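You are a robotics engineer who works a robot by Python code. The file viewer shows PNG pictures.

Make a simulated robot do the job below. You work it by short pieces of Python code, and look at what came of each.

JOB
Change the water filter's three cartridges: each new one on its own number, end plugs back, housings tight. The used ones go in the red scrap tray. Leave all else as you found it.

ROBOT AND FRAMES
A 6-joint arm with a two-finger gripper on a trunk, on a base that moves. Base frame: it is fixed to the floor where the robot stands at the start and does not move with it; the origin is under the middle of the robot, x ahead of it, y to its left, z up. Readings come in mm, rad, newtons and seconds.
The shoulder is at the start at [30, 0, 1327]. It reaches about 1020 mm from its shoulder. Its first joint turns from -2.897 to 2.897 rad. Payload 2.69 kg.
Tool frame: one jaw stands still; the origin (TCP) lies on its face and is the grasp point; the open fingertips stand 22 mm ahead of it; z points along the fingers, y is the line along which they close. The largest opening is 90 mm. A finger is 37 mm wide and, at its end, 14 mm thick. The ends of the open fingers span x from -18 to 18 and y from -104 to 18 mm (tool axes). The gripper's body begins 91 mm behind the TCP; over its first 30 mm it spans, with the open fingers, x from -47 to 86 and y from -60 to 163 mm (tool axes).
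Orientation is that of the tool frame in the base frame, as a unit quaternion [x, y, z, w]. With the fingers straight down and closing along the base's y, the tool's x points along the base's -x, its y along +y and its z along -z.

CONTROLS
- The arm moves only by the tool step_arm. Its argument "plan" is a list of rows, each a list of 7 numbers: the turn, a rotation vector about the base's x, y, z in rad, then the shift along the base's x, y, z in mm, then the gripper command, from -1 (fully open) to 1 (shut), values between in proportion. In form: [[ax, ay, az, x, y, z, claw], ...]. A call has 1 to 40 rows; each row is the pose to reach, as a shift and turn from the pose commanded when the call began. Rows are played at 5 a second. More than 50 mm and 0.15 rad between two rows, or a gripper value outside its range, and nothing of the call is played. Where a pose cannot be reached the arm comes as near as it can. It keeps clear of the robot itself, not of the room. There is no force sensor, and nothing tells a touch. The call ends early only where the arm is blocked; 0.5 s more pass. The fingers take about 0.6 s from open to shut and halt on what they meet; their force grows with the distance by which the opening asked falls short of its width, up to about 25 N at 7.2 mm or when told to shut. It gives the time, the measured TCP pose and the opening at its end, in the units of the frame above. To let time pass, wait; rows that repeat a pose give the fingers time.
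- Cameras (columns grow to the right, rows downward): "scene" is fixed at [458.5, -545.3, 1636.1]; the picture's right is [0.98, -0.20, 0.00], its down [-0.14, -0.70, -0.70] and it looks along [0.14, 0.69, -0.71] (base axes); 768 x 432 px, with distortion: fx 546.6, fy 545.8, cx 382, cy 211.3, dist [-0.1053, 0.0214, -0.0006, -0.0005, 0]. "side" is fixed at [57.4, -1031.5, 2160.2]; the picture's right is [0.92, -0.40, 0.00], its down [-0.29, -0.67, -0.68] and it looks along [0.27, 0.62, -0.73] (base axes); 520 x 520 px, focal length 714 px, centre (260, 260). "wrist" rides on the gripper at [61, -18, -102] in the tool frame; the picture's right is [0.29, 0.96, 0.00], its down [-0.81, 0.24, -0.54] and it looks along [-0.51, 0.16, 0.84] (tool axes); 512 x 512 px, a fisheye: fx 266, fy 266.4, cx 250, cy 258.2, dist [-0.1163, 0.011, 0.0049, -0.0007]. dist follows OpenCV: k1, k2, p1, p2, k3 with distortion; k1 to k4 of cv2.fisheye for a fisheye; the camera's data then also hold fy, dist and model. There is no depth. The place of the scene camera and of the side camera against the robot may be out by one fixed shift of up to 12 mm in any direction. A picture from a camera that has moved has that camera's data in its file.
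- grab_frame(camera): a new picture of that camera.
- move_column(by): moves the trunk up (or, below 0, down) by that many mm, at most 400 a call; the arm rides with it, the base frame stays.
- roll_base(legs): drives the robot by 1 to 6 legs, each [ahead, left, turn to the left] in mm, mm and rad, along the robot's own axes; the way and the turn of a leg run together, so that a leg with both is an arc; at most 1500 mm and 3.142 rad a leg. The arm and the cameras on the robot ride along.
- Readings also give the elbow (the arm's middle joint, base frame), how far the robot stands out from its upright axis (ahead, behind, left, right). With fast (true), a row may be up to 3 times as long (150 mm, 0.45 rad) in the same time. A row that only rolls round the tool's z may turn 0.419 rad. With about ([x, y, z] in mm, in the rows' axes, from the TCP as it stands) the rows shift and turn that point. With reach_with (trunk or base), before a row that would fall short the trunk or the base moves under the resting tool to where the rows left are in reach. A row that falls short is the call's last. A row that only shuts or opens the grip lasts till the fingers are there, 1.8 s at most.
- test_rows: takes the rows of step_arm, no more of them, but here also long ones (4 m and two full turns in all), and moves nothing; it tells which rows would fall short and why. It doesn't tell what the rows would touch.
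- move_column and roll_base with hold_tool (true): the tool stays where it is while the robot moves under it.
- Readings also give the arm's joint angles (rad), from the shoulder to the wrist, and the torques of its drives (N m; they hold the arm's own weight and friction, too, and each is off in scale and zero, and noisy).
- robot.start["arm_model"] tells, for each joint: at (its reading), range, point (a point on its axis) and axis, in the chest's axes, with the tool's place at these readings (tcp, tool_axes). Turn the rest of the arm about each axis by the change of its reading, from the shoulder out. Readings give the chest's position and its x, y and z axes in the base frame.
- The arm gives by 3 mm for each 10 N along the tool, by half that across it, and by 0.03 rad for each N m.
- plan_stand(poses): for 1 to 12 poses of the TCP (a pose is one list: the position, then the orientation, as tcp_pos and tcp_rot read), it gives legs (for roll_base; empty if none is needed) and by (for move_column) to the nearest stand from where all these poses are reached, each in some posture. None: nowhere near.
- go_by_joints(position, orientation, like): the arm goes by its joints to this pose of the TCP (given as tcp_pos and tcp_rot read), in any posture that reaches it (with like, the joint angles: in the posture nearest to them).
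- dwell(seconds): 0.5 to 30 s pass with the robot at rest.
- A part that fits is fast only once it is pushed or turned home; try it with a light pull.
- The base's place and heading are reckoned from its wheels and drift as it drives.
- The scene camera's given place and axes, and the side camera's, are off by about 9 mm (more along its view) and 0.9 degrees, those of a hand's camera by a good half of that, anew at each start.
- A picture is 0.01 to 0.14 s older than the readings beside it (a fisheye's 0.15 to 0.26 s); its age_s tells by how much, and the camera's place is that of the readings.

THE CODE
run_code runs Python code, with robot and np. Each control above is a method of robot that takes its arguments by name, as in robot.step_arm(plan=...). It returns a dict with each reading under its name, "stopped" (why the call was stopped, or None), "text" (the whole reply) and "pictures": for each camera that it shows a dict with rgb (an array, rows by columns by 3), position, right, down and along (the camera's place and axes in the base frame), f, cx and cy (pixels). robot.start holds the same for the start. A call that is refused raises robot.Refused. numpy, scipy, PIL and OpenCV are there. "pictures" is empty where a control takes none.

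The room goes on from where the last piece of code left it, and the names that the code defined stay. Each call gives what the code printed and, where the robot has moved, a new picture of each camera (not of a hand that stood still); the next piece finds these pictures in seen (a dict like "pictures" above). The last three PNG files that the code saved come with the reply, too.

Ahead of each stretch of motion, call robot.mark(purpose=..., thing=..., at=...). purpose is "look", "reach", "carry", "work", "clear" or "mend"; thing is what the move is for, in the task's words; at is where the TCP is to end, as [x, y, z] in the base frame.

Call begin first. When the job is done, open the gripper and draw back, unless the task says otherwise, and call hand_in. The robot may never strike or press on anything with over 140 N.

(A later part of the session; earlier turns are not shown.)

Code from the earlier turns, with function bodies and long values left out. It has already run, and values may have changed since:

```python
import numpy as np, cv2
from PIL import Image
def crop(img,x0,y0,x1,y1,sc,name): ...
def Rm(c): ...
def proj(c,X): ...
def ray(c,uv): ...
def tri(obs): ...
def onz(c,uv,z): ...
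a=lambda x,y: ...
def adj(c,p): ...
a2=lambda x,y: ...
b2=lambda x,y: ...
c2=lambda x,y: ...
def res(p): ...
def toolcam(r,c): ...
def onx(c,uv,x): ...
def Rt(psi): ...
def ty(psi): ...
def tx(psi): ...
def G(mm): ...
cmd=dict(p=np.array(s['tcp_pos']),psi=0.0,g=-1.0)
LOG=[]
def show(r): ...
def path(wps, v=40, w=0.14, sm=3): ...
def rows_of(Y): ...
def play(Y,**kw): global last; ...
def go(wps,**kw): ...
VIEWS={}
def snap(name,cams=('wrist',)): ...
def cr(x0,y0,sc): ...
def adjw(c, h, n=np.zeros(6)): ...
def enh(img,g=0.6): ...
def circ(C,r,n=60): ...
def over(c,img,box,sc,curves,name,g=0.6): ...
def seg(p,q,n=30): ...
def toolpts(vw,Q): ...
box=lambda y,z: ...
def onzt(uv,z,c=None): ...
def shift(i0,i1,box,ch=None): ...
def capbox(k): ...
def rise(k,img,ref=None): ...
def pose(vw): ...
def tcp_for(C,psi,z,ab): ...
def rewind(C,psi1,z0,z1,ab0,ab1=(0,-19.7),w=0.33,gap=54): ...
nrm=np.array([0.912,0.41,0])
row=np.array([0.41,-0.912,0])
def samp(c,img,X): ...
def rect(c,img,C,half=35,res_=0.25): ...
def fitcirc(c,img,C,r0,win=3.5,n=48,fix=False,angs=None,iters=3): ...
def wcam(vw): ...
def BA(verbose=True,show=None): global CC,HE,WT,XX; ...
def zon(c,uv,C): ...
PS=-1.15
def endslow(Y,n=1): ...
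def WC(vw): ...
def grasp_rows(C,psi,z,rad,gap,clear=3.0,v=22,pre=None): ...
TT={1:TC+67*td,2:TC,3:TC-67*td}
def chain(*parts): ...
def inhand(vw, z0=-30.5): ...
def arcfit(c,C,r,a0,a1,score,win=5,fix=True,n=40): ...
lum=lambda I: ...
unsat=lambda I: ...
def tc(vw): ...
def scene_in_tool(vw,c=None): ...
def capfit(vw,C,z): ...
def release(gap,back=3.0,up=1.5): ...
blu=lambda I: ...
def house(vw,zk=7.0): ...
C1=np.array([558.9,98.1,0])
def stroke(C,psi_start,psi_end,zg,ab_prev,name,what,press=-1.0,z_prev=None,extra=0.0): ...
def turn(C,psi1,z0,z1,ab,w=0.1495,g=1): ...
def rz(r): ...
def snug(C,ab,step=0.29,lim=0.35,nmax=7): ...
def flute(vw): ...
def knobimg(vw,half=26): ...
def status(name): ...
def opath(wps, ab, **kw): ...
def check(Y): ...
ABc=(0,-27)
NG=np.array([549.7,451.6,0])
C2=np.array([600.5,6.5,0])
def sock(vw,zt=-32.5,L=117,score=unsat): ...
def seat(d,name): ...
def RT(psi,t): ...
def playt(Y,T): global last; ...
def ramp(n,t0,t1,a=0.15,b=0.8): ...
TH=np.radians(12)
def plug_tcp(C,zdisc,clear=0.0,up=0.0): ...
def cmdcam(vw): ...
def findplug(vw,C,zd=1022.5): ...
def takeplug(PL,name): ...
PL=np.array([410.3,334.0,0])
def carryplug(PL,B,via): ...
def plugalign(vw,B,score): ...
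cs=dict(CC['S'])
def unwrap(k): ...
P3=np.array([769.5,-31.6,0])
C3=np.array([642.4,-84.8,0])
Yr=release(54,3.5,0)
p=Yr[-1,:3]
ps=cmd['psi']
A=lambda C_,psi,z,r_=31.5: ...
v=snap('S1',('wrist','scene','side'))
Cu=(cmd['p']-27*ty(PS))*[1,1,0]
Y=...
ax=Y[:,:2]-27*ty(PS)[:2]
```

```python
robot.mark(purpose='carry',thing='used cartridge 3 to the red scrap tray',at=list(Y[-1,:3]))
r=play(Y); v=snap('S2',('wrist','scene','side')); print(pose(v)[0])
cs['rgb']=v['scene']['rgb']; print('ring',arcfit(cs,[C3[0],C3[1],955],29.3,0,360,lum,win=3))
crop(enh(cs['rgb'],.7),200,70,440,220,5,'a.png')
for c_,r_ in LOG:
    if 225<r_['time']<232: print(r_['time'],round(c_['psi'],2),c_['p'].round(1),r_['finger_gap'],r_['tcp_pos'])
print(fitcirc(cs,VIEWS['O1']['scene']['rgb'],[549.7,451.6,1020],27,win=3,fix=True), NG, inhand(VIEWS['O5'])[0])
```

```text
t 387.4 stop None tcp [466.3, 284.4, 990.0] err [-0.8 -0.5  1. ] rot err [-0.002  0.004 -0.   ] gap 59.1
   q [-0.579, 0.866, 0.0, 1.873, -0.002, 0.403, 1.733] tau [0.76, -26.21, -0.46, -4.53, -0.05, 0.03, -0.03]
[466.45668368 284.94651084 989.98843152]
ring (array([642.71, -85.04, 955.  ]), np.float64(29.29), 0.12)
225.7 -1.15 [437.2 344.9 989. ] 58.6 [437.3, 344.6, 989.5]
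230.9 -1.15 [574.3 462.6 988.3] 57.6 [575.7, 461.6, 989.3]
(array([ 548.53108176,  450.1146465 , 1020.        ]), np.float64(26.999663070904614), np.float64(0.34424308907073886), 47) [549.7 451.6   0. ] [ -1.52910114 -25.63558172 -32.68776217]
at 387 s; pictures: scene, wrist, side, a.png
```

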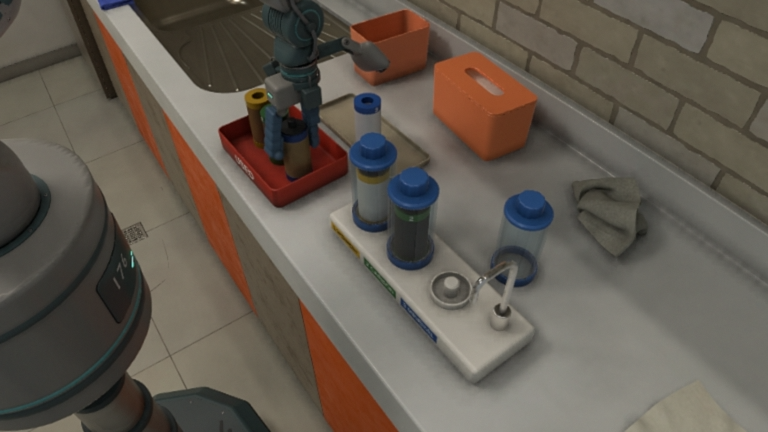

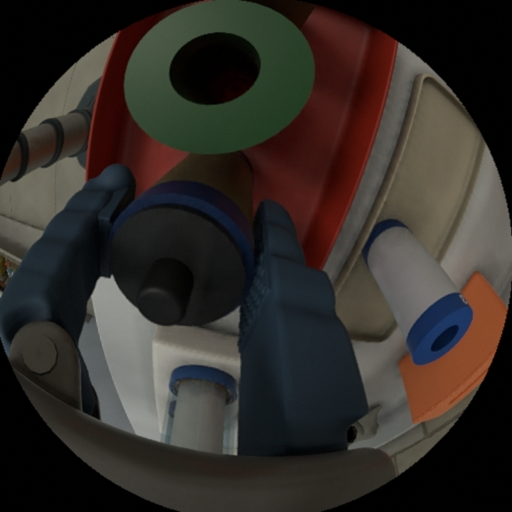

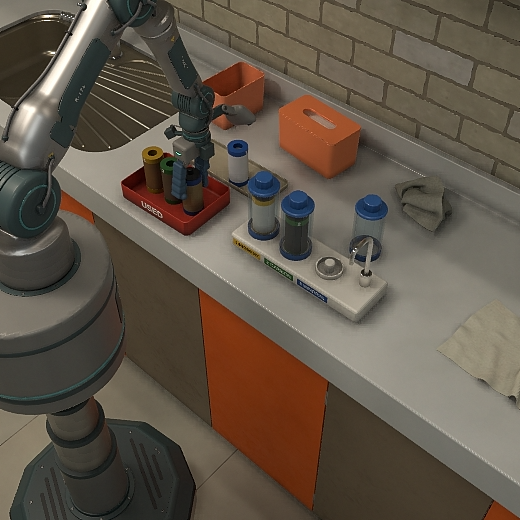

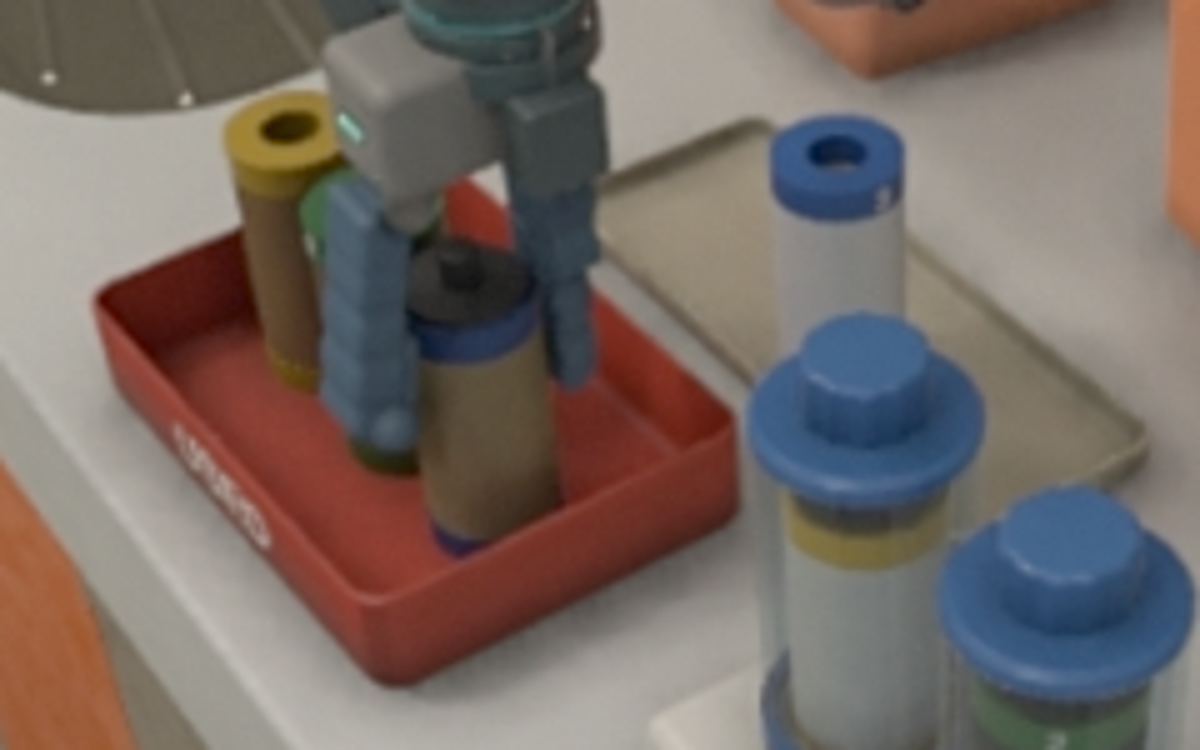

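```python
c=WC(v); o=fitcirc(c,c['rgb'],[590.3,331,1020],27,win=4,fix=True); print(o)
NB=np.array([590.8,330.8,0])
if o is not None and np.linalg.norm(o[0][:2]-NB[:2])<4: NB=NB*.7+.3*np.r_[o[0][:2],0]
print(NB)
Yr=release(74,3,0); p=Yr[-1,:3]
Y=chain(lambda:Yr,lambda:grasp_rows(NB,PS,988.3,27,74,clear=4.5,v=22,pre=[(np.r_[p[:2],1066],PS,G(74),24),(np.r_[p[:2]+25*nrm[:2],1080],PS,G(74),30),(A(NB-22*nrm,PS,1078),PS,G(74),34),(A(NB,PS,1058),PS,G(74),20)]))
print(Y.round(1).tolist()); check(Y)
```

```text
(array([ 590.80970988,  331.52761812, 1020.        ]), np.float64(26.77091772471992), np.float64(0.13109116562180745), 48)
[590.80291296 331.01828544   0.        ]
[[467.1, 284.9, 989.0, -1.2, -0.6], [469.8, 286.1, 991.0, -1.2, -0.6], [469.8, 286.1, 1003.0, -1.2, -0.6], [469.8, 286.1, 1027.0, -1.2, -0.6], [469.8, 286.1, 1050.9, -1.2, -0.6], [480.2, 290.7, 1070.8, -1.2, -0.6], [506.2, 301.1, 1079.1, -1.2, -0.6], [537.8, 312.6, 1079.2, -1.2, -0.6], [569.8, 324.1, 1078.6, -1.2, -0.6], [596.4, 334.1, 1074.3, -1.2, -0.6], [613.4, 341.1, 1063.3, -1.2, -0.6], [619.6, 343.9, 1045.2, -1.2, -0.6], [619.6, 343.9, 1023.3, -1.2, -0.6], [619.6, 343.9, 1001.3, -1.2, -0.6], [619.6, 343.9, 990.3, -1.2, -0.6], [615.4, 342.0, 988.3, -1.2, -0.5], [615.4, 342.0, 988.3, -1.2, 1.0]]
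17 rows; max step 34.0 0.0 every row is in reach
at 387 s; pictures: scene, wrist, side
```

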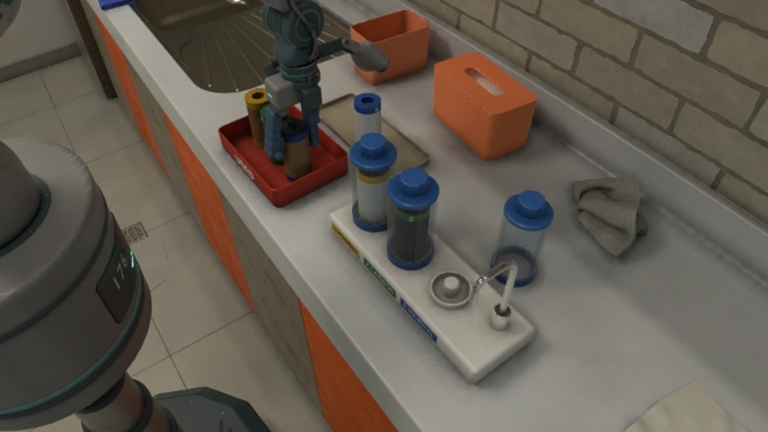

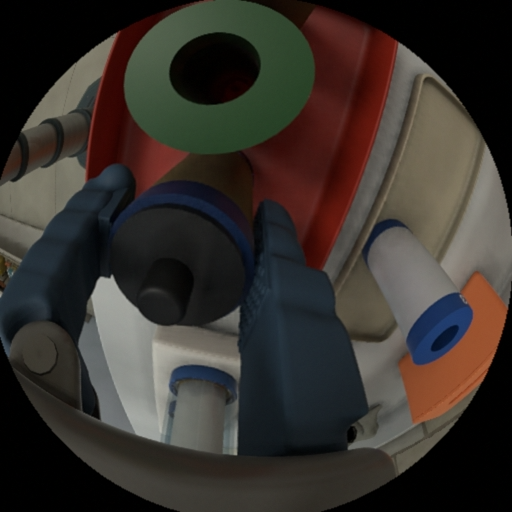

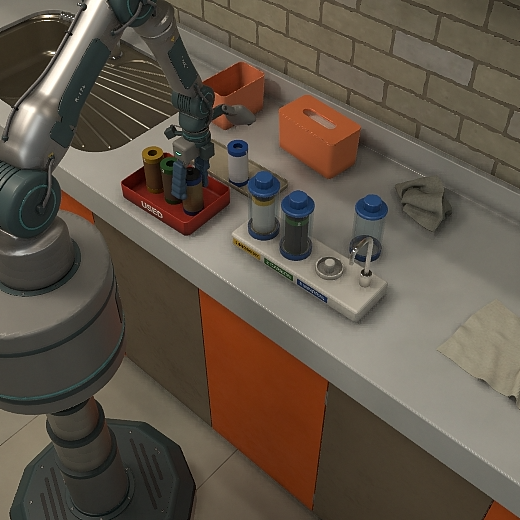

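```python
robot.mark(purpose='clear',thing='used cartridge 3',at=list(Y[4,:3])); play(Y[:2])
robot.mark(purpose='reach',thing='new cartridge 3',at=list(Y[-1,:3])); r=play(Y[2:])
v=snap('S3',('wrist','scene','side')); print(pose(v)[0]); Ct,o,o2,c=inhand(v); print(Ct,o,o2)
for k in ['O3','O4','O5']:
    try: print(k,VIEWS[k]['cmd']['p'],inhand(VIEWS[k])[0])
    except Exception as e: print(k,e)
```

```text
t 388.4 stop None tcp [469.4, 285.3, 991.7] err [-0.4 -0.8  0.7] rot err [-0.002  0.004 -0.   ] gap 73.9
   q [-0.578, 0.866, 0.0, 1.862, -0.003, 0.417, 1.731] tau [0.58, -25.0, -1.57, -5.35, 0.01, 0.11, -0.24]
t 392.4 stop None tcp [616.0, 342.9, 988.9] err [0.6 0.9 0.6] rot err [-0.003  0.007 -0.003] gap 58.1
   q [-0.531, 1.122, 0.0, 1.234, -0.002, 0.789, 1.684] tau [-0.34, -29.64, -2.33, -7.64, -0.04, -0.29, -0.17]
[615.63485291 343.44234295 989.38531549]
[  0.11251433 -25.92370416 -31.07241026] (array([  0.1080827 , -25.92450108, -31.06698867]), np.float64(27.00209969495763), np.float64(0.09989347078239952), 67) (array([  0.02186162, -25.82746047, -31.07241026]), np.float64(12.403143010278411), np.float64(0.012272893143393304), 48)
O3 [437.24955473 344.85009407 989.        ] [ -3.07984895 -27.0587349  -27.89358041]
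O4 [574.34462639 462.6291609  988.3       ] [ -1.47379328 -25.6962835  -32.66125348]
O5 [ 625.00743501   19.5493536  1064.        ] [ -1.52910114 -25.63558172 -32.68776217]
at 392 s; pictures: scene, wrist, side
```

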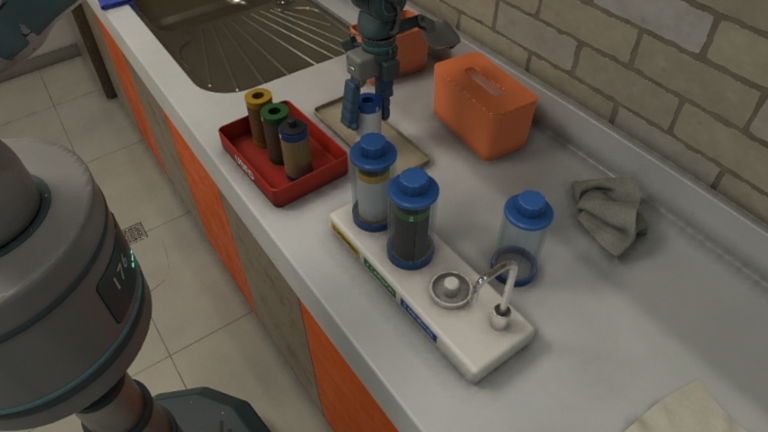

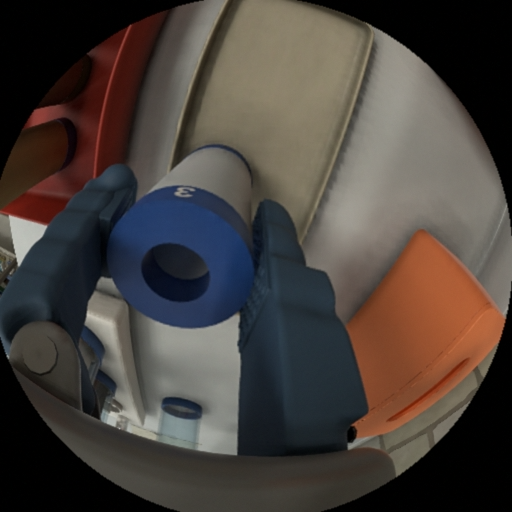

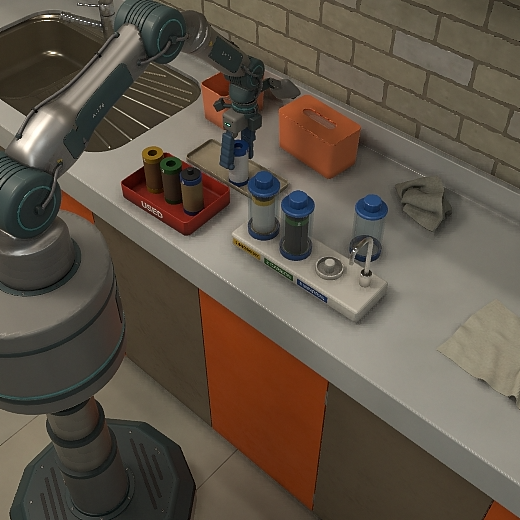

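```python
C3=np.array([642.6,-85.0,0]); ABn=(-1.3,-28.3)
Cu=(cmd['p']+ABn[0]*tx(PS)+ABn[1]*ty(PS))*[1,1,0]; d=(C3-Cu)/np.linalg.norm(C3-Cu)
Y=endslow(opath([(Cu,1002,PS,1,10),(Cu+10*d,1080,PS,1,34),(Cu+95*d,1205,PS,1,44),(Cu+165*d,1230,PS,1,44),(C3-45*d,1230,PS,1,44),(C3-3*d,1205,PS,1,36),(C3,1160,PS,1,34),(C3,1085,PS,1,30),(C3,1064,PS,1,12)],ABn))
print(Y[:,:3].round(0).tolist()); check(Y)
ax=Y[:,:2]+ABn[1]*ty(PS)[:2]
for C_ in (C1,C2):
    dd=np.linalg.norm(ax-C_[:2],axis=1); print([(round(a),round(z-86)) for a,z in zip(dd,Y[:,2]) if a<110])
robot.mark(purpose='carry',thing='new cartridge 3 onto socket 3',at=list(tcp_for(C3,PS,1027.7,ABn)))
r=play(Y); v=snap('S4',('wrist','scene','side')); Ct=inhand(v)[0]; print(pose(v)[0],Ct)
d_,b_,r_=sock(v,Ct[2]); print(d_)
```

```text
[[615.0, 342.0, 992.0], [616.0, 341.0, 1003.0], [616.0, 339.0, 1025.0], [616.0, 334.0, 1055.0], [618.0, 322.0, 1088.0], [620.0, 303.0, 1123.0], [623.0, 279.0, 1159.0], [627.0, 251.0, 1189.0], [631.0, 218.0, 1213.0], [636.0, 179.0, 1225.0], [641.0, 137.0, 1230.0], [647.0, 95.0, 1230.0], [652.0, 52.0, 1230.0], [657.0, 10.0, 1229.0], [662.0, -27.0, 1223.0], [666.0, -54.0, 1206.0], [667.0, -68.0, 1180.0], [668.0, -72.0, 1150.0], [668.0, -72.0, 1120.0], [668.0, -72.0, 1096.0], [668.0, -72.0, 1077.0], [668.0, -72.0, 1068.0], [668.0, -72.0, 1064.0], [668.0, -72.0, 1064.0]]
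24 rows; max step 42.9 0.0 every row is in reach
[(86, 1139), (63, 1144), (64, 1144), (88, 1144)]
[(80, 1144), (43, 1144), (32, 1143), (58, 1137), (82, 1120), (95, 1094), (99, 1064), (99, 1034), (99, 1010), (99, 991), (99, 982), (99, 978), (99, 978)]
t 398.1 stop None tcp [667.7, -71.9, 1065.1] err [-0.2  0.4  1.1] rot err [-0.002  0.001 -0.002] gap 58.1
   q [0.112, 0.913, 0.0, 1.442, -0.002, 0.782, 1.04] tau [-0.22, -29.18, -0.18, -8.74, -0.12, -0.03, -0.08]
[ 668.28502283  -72.12823728 1065.87459472] [  0.09561076 -25.89838379 -31.05003127]
bottom (array([ -0.2 , -27.31,  85.95]), np.float64(27.2), 0.13) ring (array([  1.05, -28.18, 110.87]), np.float64(29.3), 0.06) -> base: bottom [643.2 -83.5 980. ] ring [641.9 -82.7 955.1]
[-1.35  0.77]
at 398 s; pictures: scene, wrist, side, a.png
```

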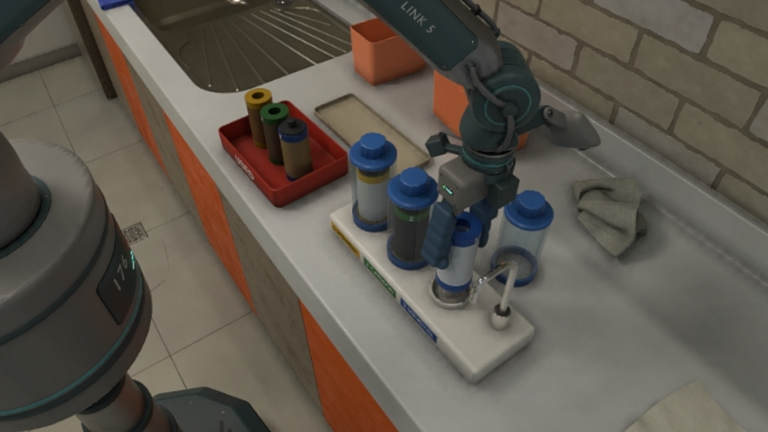

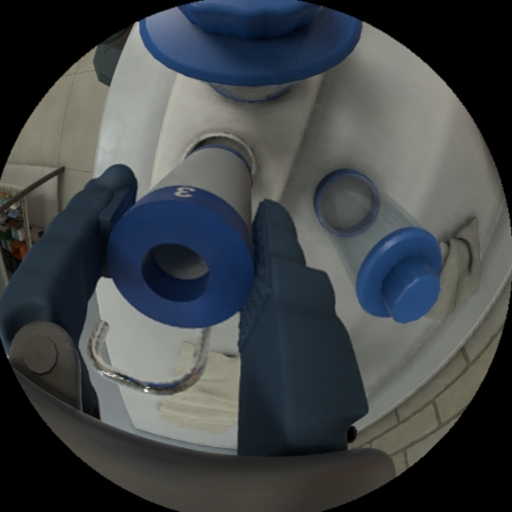

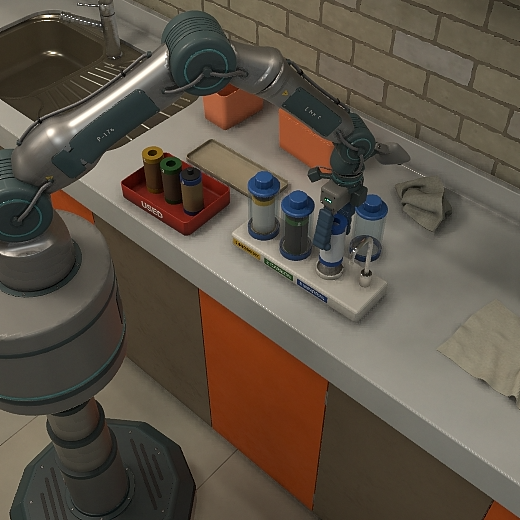

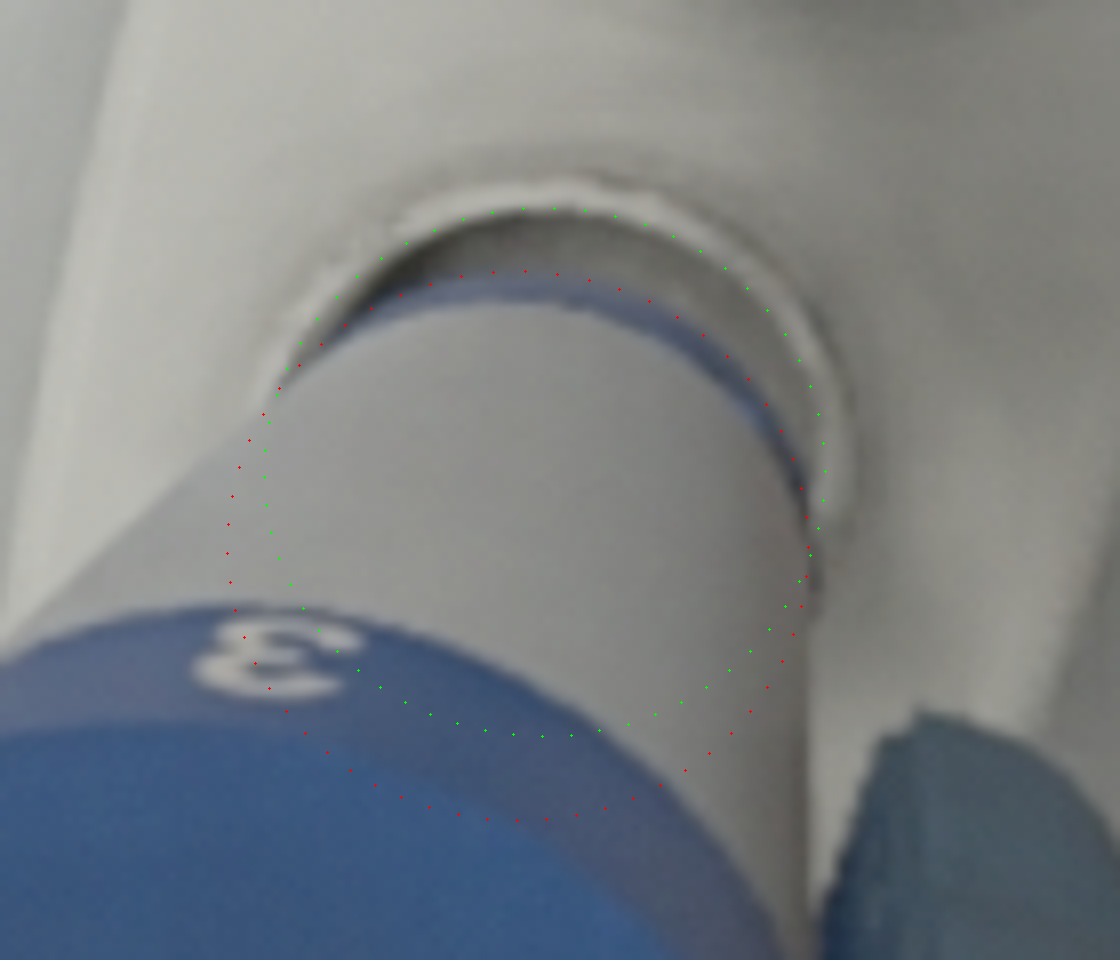

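```python
cs['rgb']=v['scene']['rgb']; print('bottom (scene)',arcfit(cs,[642.7,-85,979.5],27,195,310,blu,win=3)); print('top (scene)',fitcirc(cs,cs['rgb'],[643,-84,1096.7],27,win=3,fix=True,angs=np.radians(np.linspace(200,330,30))))
vv=VIEWS['O5']; print(sock(vv,-32.7)[0], VIEWS['O6a']['cmd']['p']-vv['cmd']['p'])
for k in ['O6a','O6b']: print(k,pose(VIEWS[k])[0],VIEWS[k]['cmd']['p'],inhand(VIEWS[k])[0])
over(cs,cs['rgb'],(415,200,495,320),8,[circ(np.array([642.7,-85,979.5]),27),circ(np.array([642.7,-85,955]),29.3),circ(np.array([642.7,-85,1096.7]),27)],'a.png')
```

```text
bottom (scene) (array([645.25, -83.49, 979.5 ]), np.float64(27.0), 0.15)
top (scene) (array([ 646.23860195,  -85.63242319, 1096.7       ]), np.float64(26.999936630262052), np.float64(0.5675262677409982), 30)
bottom (array([ -2.05, -27.82,  84.3 ]), np.float64(27.2), 0.16) ring (array([  0.27, -25.68, 109.16]), np.float64(29.3), 0.07) -> base: bottom [599.6   5.  979.9] ring [600.6   8.  955. ]
[0.99 2.97] [  0.3   2.6 -18. ]
O6a [ 625.01214168   20.72467389 1047.30436159] [ 625.30743501   22.1493536  1046.        ] [ -1.31131126 -25.56988581 -32.96340558]
O6b [ 625.54974171   20.90163239 1027.43997478] [ 625.30743501   22.1493536  1025.5       ] [ -1.18560158 -25.43587157 -33.20154051]
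at 398 s; pictures: a.png
```

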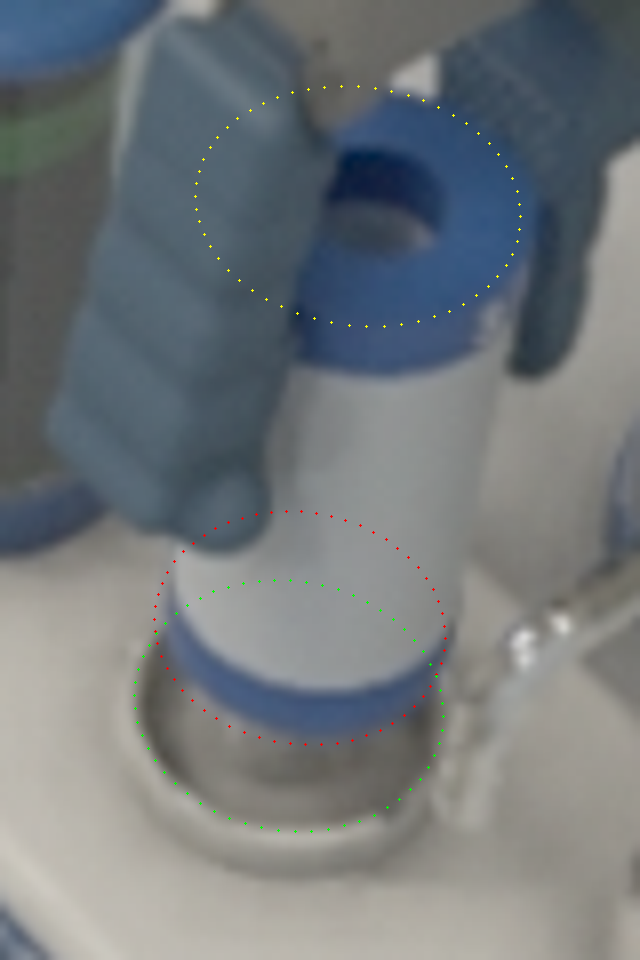

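```python
p0=cmd['p']+[-2.2,-0.1,0]
r=play(np.array([np.r_[p0[:2],z,PS,1] for z in(1061,1057,1052,1047.5)]))
v=snap('S5a',('wrist','scene')); Ct=inhand(v)[0]; print(pose(v)[0],Ct)
assert pose(v)[0][2]<1049.9 and Ct[2]>-32.6
r=play(np.array([np.r_[p0[:2],z,PS,1] for z in(1041.5,1035.5,1031,1028.6,1027.2)]))
v=snap('S5b',('wrist','scene')); Ct=inhand(v)[0]; print(pose(v)[0],Ct,'top at',pose(v)[0][2]-Ct[2])
crop(enh(v['scene']['rgb'],.7),415,210,495,320,8,'a.png')
```

```text
t 399.2 stop None tcp [665.5, -72.9, 1047.3] err [-0.2 -0.5 -0.2] rot err [ 0.001 -0.003 -0.002] gap 58.1
   q [0.113, 0.935, 0.0, 1.456, -0.002, 0.744, 1.038] tau [0.38, -28.53, -1.33, -7.68, 0.1, 0.33, -0.2]
[ 665.44343098  -73.00993309 1048.20044479] [  0.0704747  -25.93748667 -31.01375209]
t 400.4 stop None tcp [666.4, -73.0, 1027.7] err [ 0.7 -0.6  0.5] rot err [ 0.001 -0.003 -0.002] gap 58.1
   q [0.115, 0.969, 0.0, 1.449, 0.0, 0.717, 1.037] tau [0.58, -27.78, -1.01, -6.21, -0.05, 0.51, -0.14]
[ 666.3195712   -73.21203878 1028.01827814] [  0.13323735 -25.9167904  -31.09726021] top at 1059.1155383476234
at 400 s; pictures: scene, wrist, side, a.png
```

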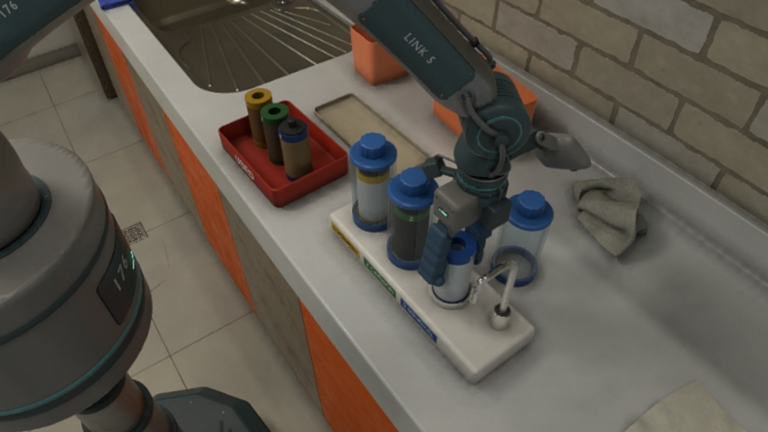

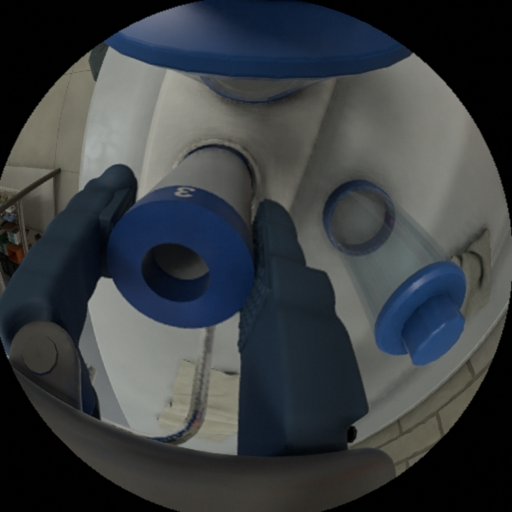

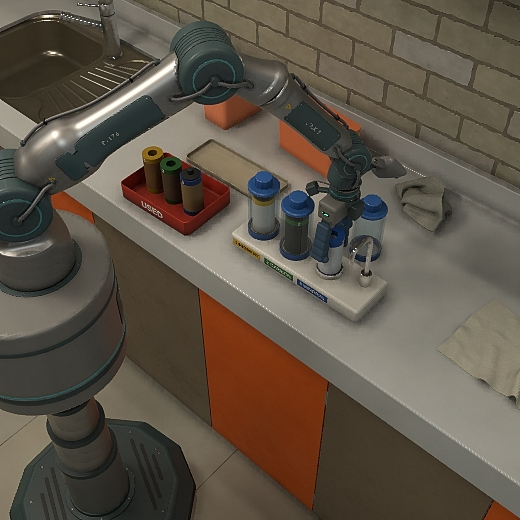

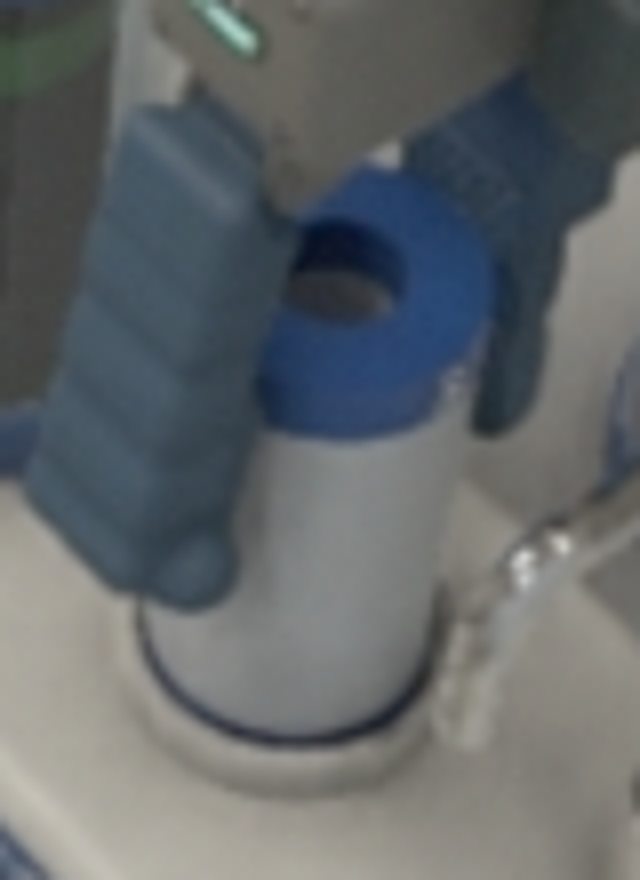

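```python
print('PL2',PL,TT[2])
cs['rgb']=v['scene']['rgb']; o=fitcirc(cs,cs['rgb'],[TT[3][0],TT[3][1],1020.5],27,win=4,fix=True); print(o)
o2=fitcirc(cs,cs['rgb'],[TT[2][0],TT[2][1],1020.5],27,win=4,fix=True); print(o2)
PL3=np.r_[o[0][:2]+(np.array(PL[:2])-o2[0][:2]),0] if False else np.r_[TT[3][:2]+(np.array(PL[:2])-TT[2][:2])*0.7,0]; print(PL3)
Yr=release(74,3,0); p=Yr[-1,:3]; hov=plug_tcp(PL3,1022.5,3,22); d=np.r_[(hov-p)[:2],0]; d/=np.linalg.norm(d)
Y=chain(lambda:Yr,lambda:endslow(path([(np.r_[p[:2],1100],PS,G(74),26),(np.r_[p[:2],1140]+8*d,PS,G(70),30),(np.r_[p[:2],1160]+55*d,PS,G(55),38),(np.r_[hov[:2],1158]-130*d,PS,G(25),44),(np.r_[hov[:2],1115]-15*d,PS,G(25),38),(hov,PS,G(25),18)])))
T=np.r_[0,0,ramp(len(Y)-2,0,TH,0.3,0.75)]
print(np.c_[Y[:,:3],T].round(2).tolist())
for C_ in (C1,C2):
    dd=np.linalg.norm(Y[:,:2]-30*ty(PS)[:2]-C_[:2],axis=1); print([(round(a),round(z-22)) for a,z in zip(dd,Y[:,2]) if a<120])
```

```text
PL2 [410.3 334.    0. ] [412.60492834 333.82093317   0.        ]
(array([ 440.19784198,  278.29391665, 1020.5       ]), np.float64(26.998515433159124), np.float64(0.6251739662374511), 48)
(array([ 409.98668981,  336.03503062, 1020.5       ]), np.float64(27.003930336141288), np.float64(0.4825328598545866), 48)
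[440.8139375  273.94943887   0.        ]
[[665.7, -72.35, 1027.2, 0.0], [668.44, -71.13, 1029.2, 0.0], [668.44, -71.13, 1037.66, 0.0], [668.44, -71.13, 1054.57, 0.0], [668.23, -70.79, 1080.17, 0.0], [666.99, -68.83, 1106.88, 0.0], [660.63, -58.73, 1130.84, 0.0], [647.73, -38.27, 1148.79, 0.0], [628.22, -7.31, 1157.04, 0.01], [606.22, 27.61, 1159.46, 0.03], [583.33, 63.92, 1159.08, 0.05], [560.45, 100.24, 1158.7, 0.09], [537.78, 136.22, 1157.7, 0.12], [516.56, 169.88, 1152.5, 0.16], [496.81, 201.23, 1143.1, 0.18], [478.3, 230.61, 1130.11, 0.2], [464.15, 253.05, 1116.08, 0.21], [455.25, 267.19, 1100.8, 0.21], [451.57, 273.02, 1084.26, 0.21], [449.69, 276.01, 1073.09, 0.21], [448.75, 277.5, 1067.51, 0.21], [448.75, 277.5, 1067.51, 0.21]]
[(85, 1137), (47, 1137), (28, 1137), (55, 1136), (92, 1131)]
[(99, 1005), (99, 1007), (99, 1016), (99, 1033), (98, 1058), (96, 1085), (84, 1109), (60, 1127), (26, 1135), (23, 1137), (63, 1137), (106, 1137)]
at 400 s; pictures: none, as the robot has not moved
```

```python
PL3=np.array([440.6,275.4,0]); hov=plug_tcp(PL3,1022.5,3,22)
Y=chain(lambda:Yr,lambda:endslow(path([(np.r_[p[:2],1100],PS,G(74),26),(np.r_[p[:2],1140]+8*d,PS,G(70),30),(np.r_[p[:2],1160]+55*d,PS,G(55),38),(np.r_[hov[:2],1158]-130*d,PS,G(25),44),(np.r_[hov[:2],1115]-15*d,PS,G(25),38),(hov,PS,G(25),18)])))
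T=np.r_[0,0,ramp(len(Y)-2,0,TH,0.3,0.75)]
robot.mark(purpose='clear',thing='new cartridge 3',at=list(Y[5,:3])); play(Y[:2])
robot.mark(purpose='reach',thing='end plug 3',at=list(plug_tcp(PL3,1022.5))); r=playt(Y[2:],T[2:])
v=snap('T1',('wrist','scene','side')); dsc,kn=findplug(v,PL3)
for k in ['P3','P4','P5']:
    print(k,VIEWS[k]['cmd'],VIEWS[k]['r']['tcp_pos'],VIEWS[k]['r']['finger_gap'])
```

```text
t 401.8 stop None tcp [668.3, -72.1, 1028.7] err [-0.1 -1.  -0.5] rot err [ 0.002 -0.001 -0.002] gap 74.1
   q [0.112, 0.972, 0.0, 1.435, 0.0, 0.728, 1.038] tau [0.51, -29.11, -0.67, -7.73, -0.05, 0.03, -0.17]
t 406.6 stop None tcp [447.4, 277.5, 1066.6] err [-1.1 -1.5 -0.9] rot err [-0.003  0.001  0.004] gap 25.0 tau [0.56, -21.01, -1.45, -4.77, 0.03, -0.47, -0.18]
disc (array([ 441.69256286,  275.87240784, 1022.5       ]), np.float64(26.58467815506207), np.float64(0.1162649242597702), 42) knob (array([ 443.17233969,  274.4353171 , 1037.        ]), np.float64(6.90548065577994), np.float64(0.11862640216050746), 48)
P3 {'p': array([ 606.95893304,    9.93834029, 1118.        ]), 'psi': -1.15, 'g': 1.0} [608.3, 9.5, 1117.5] 0.0
P4 {'p': array([ 420.43298501,  338.15023309, 1067.50988413]), 'psi': -1.15, 'g': 0.4444444444444444, 'tilt': 0.20943951023931956} [422.1, 337.6, 1067.9] 25.2
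P5 {'p': array([ 415.67724598,  336.40646826, 1044.70988413]), 'psi': -1.15, 'g': 0.7666666666666666, 'tilt': 0.20943951023931956} [416.5, 335.8, 1046.2] 14.5
at 407 s; pictures: scene, wrist, side, a.png
```

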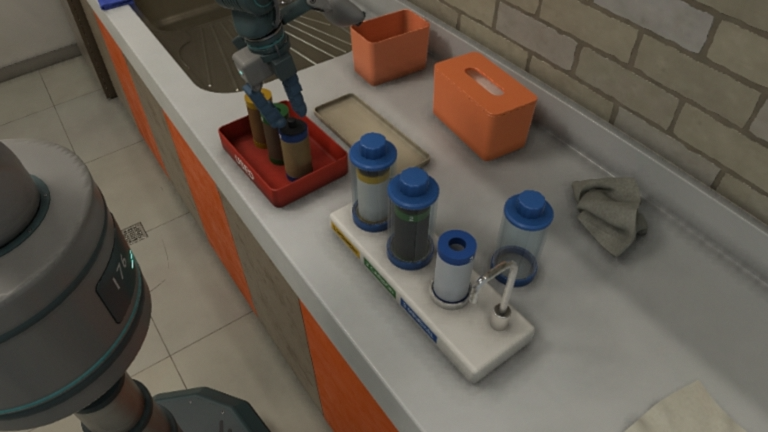

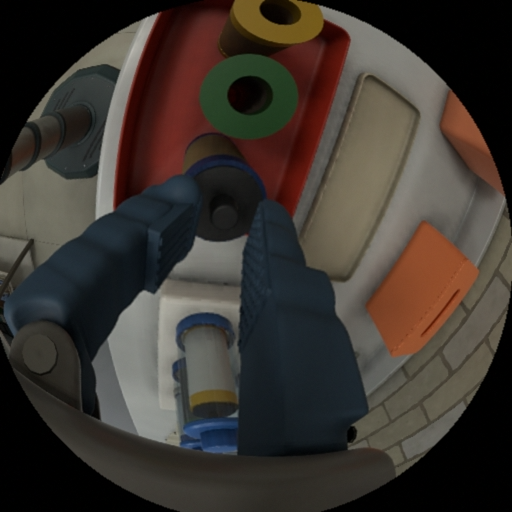

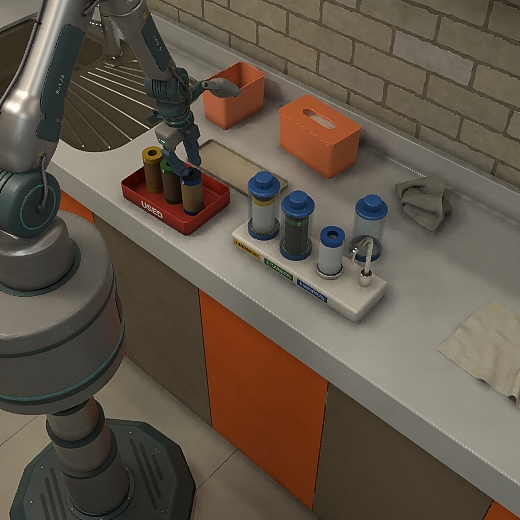

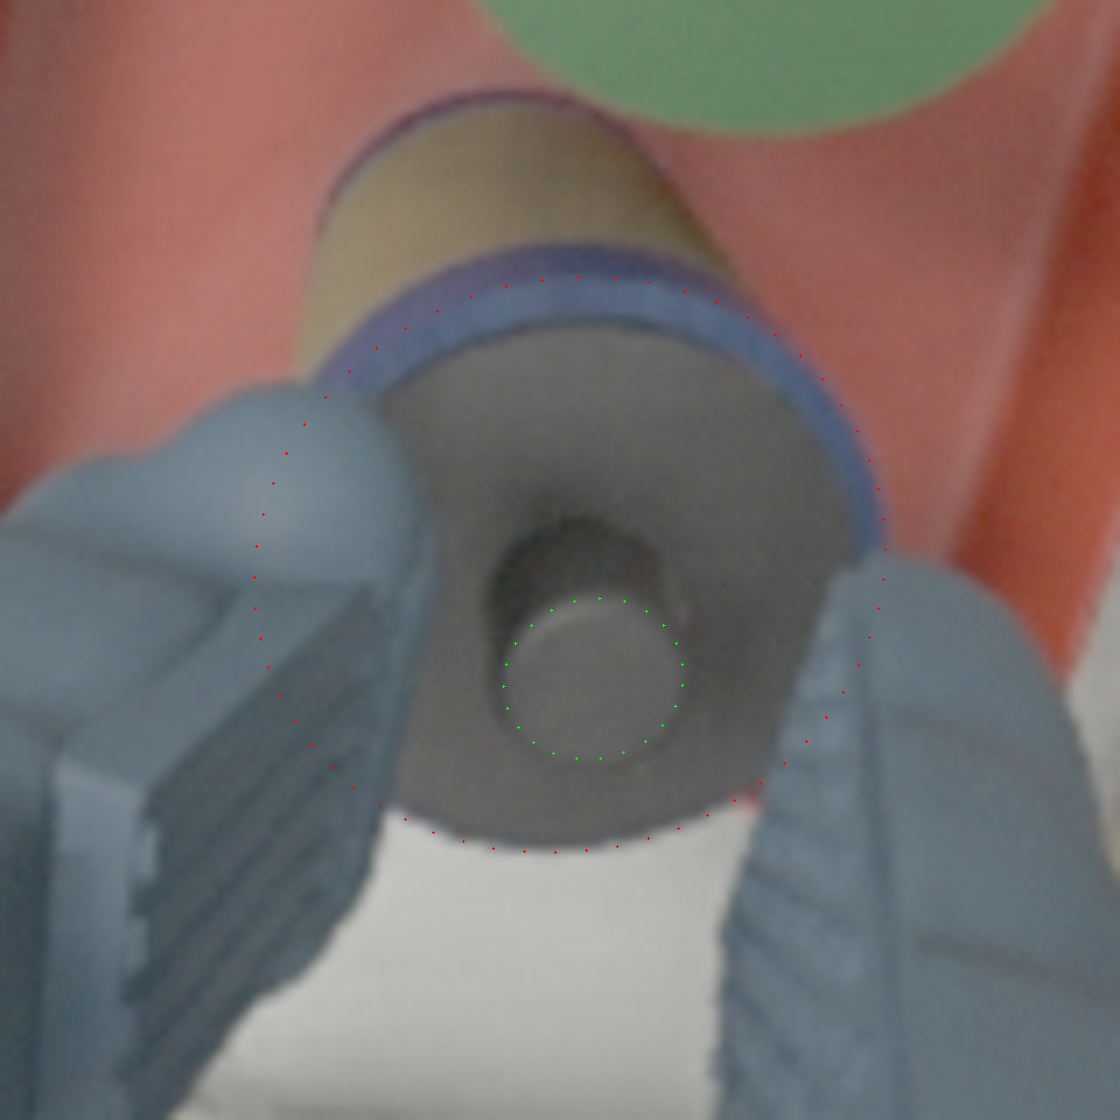

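```python
print('P4:',findplug(VIEWS['P4'],PL))
a0=np.degrees(np.arctan2(*tx(PS)[1::-1]))
c=cmdcam(VIEWS['T1']); print('disc arc',arcfit(c,[443,274.4,1022.5],24.4,a0-55,a0+30,lambda I:I[...,2]-I[...,0],win=2.5))
c=cmdcam(VIEWS['P4']); print('disc arc P4',arcfit(c,[410.3,334,1022.5],24.4,a0-55,a0+30,lambda I:I[...,1]-I[...,0],win=2.5))
ims=[enh(VIEWS[k]['wrist']['rgb'],.55)[135:280,160:290] for k in('P4','T1','P5')]
im=np.concatenate(ims,1); Image.fromarray(im).resize((im.shape[1]*4,im.shape[0]*4),Image.BICUBIC).save('b.png')
```

```text
disc (array([ 410.21035996,  334.35638304, 1022.5       ]), np.float64(24.509392132594456), np.float64(0.355332352149226), 42) knob (array([ 410.35279514,  333.63908504, 1037.        ]), np.float64(7.340488124692462), np.float64(0.1884167171302673), 48)
P4: (array([ 410.21035996,  334.35638304, 1022.5       ]), array([ 410.35279514,  333.63908504, 1037.        ]))
disc arc (array([ 442.37,  274.81, 1022.5 ]), np.float64(24.4), 0.01)
disc arc P4 (array([ 409.98,  334.55, 1022.5 ]), np.float64(24.4), 0.09)
at 407 s; pictures: a.png, b.png
```

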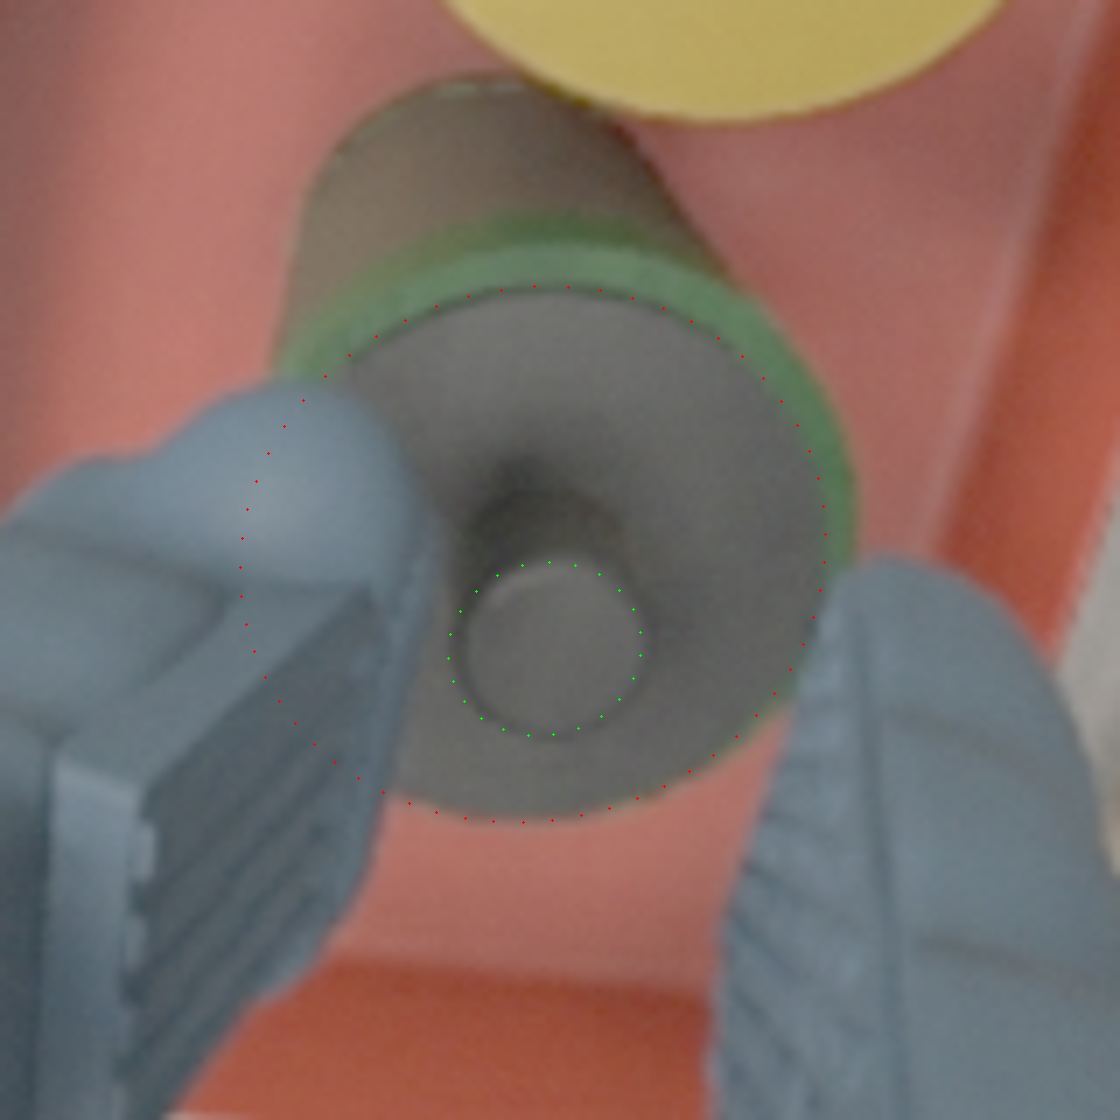

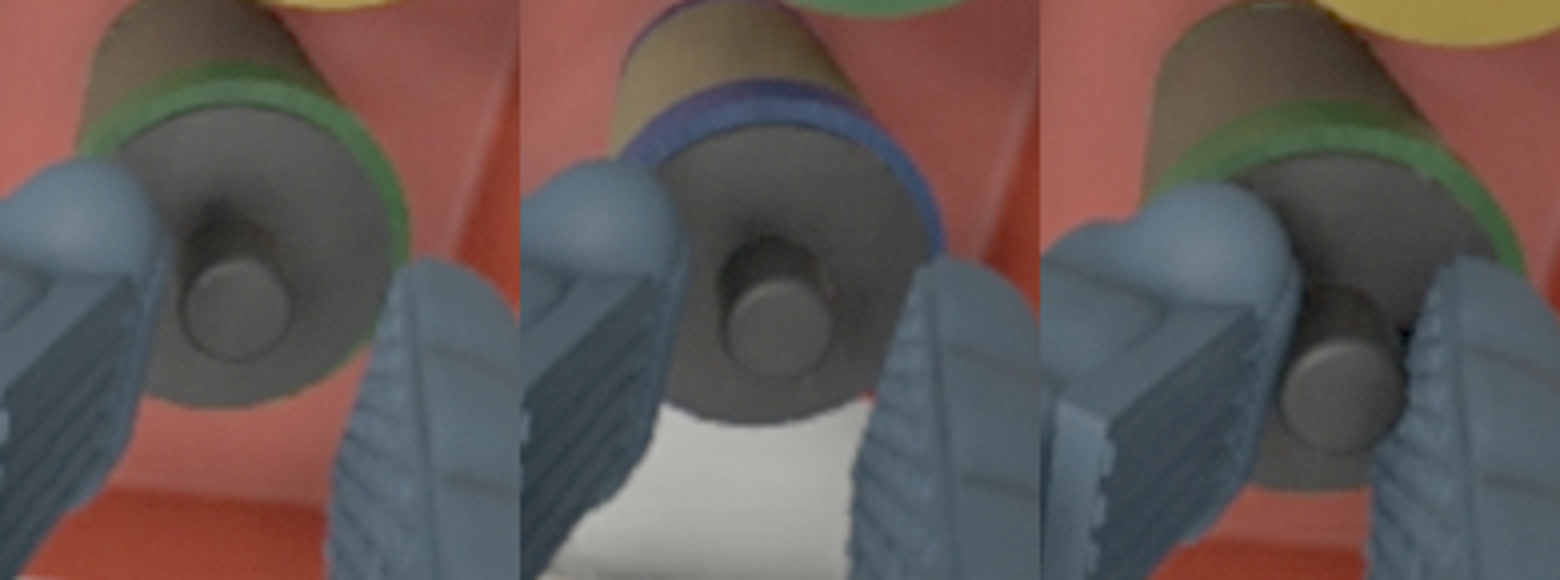

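```python
PL3=np.array([442.5,274.3,0]); v=takeplug(PL3,'T2')
ims=[enh(VIEWS[k]['wrist']['rgb'],.55)[135:280,160:290] for k in('P5','T2')]
im=np.concatenate(ims,1); Image.fromarray(im).resize((im.shape[1]*5,im.shape[0]*5),Image.BICUBIC).save('b.png')
print(VIEWS['P6']['cmd'])
```

```text
t 407.9 stop None tcp [449.3, 275.9, 1043.9] err [ 1.4 -0.8 -0.8] rot err [0.002 0.003 0.002] gap 21.6 tau [-0.51, -19.7, -1.13, -5.27, -0.22, -0.34, -0.08]
t 408.7 stop None tcp [449.2, 275.9, 1044.1] err [ 1.3 -0.8 -0.6] rot err [ 0.003 -0.     0.005] gap 14.7 tau [1.48, -20.56, -1.12, -3.6, -0.16, 0.07, -0.1]
{'p': array([ 415.67724598,  336.40646826, 1056.70988413]), 'psi': -1.15, 'g': 0.7666666666666666, 'tilt': 0.20943951023931956}
at 409 s; pictures: scene, wrist, side, b.png
```

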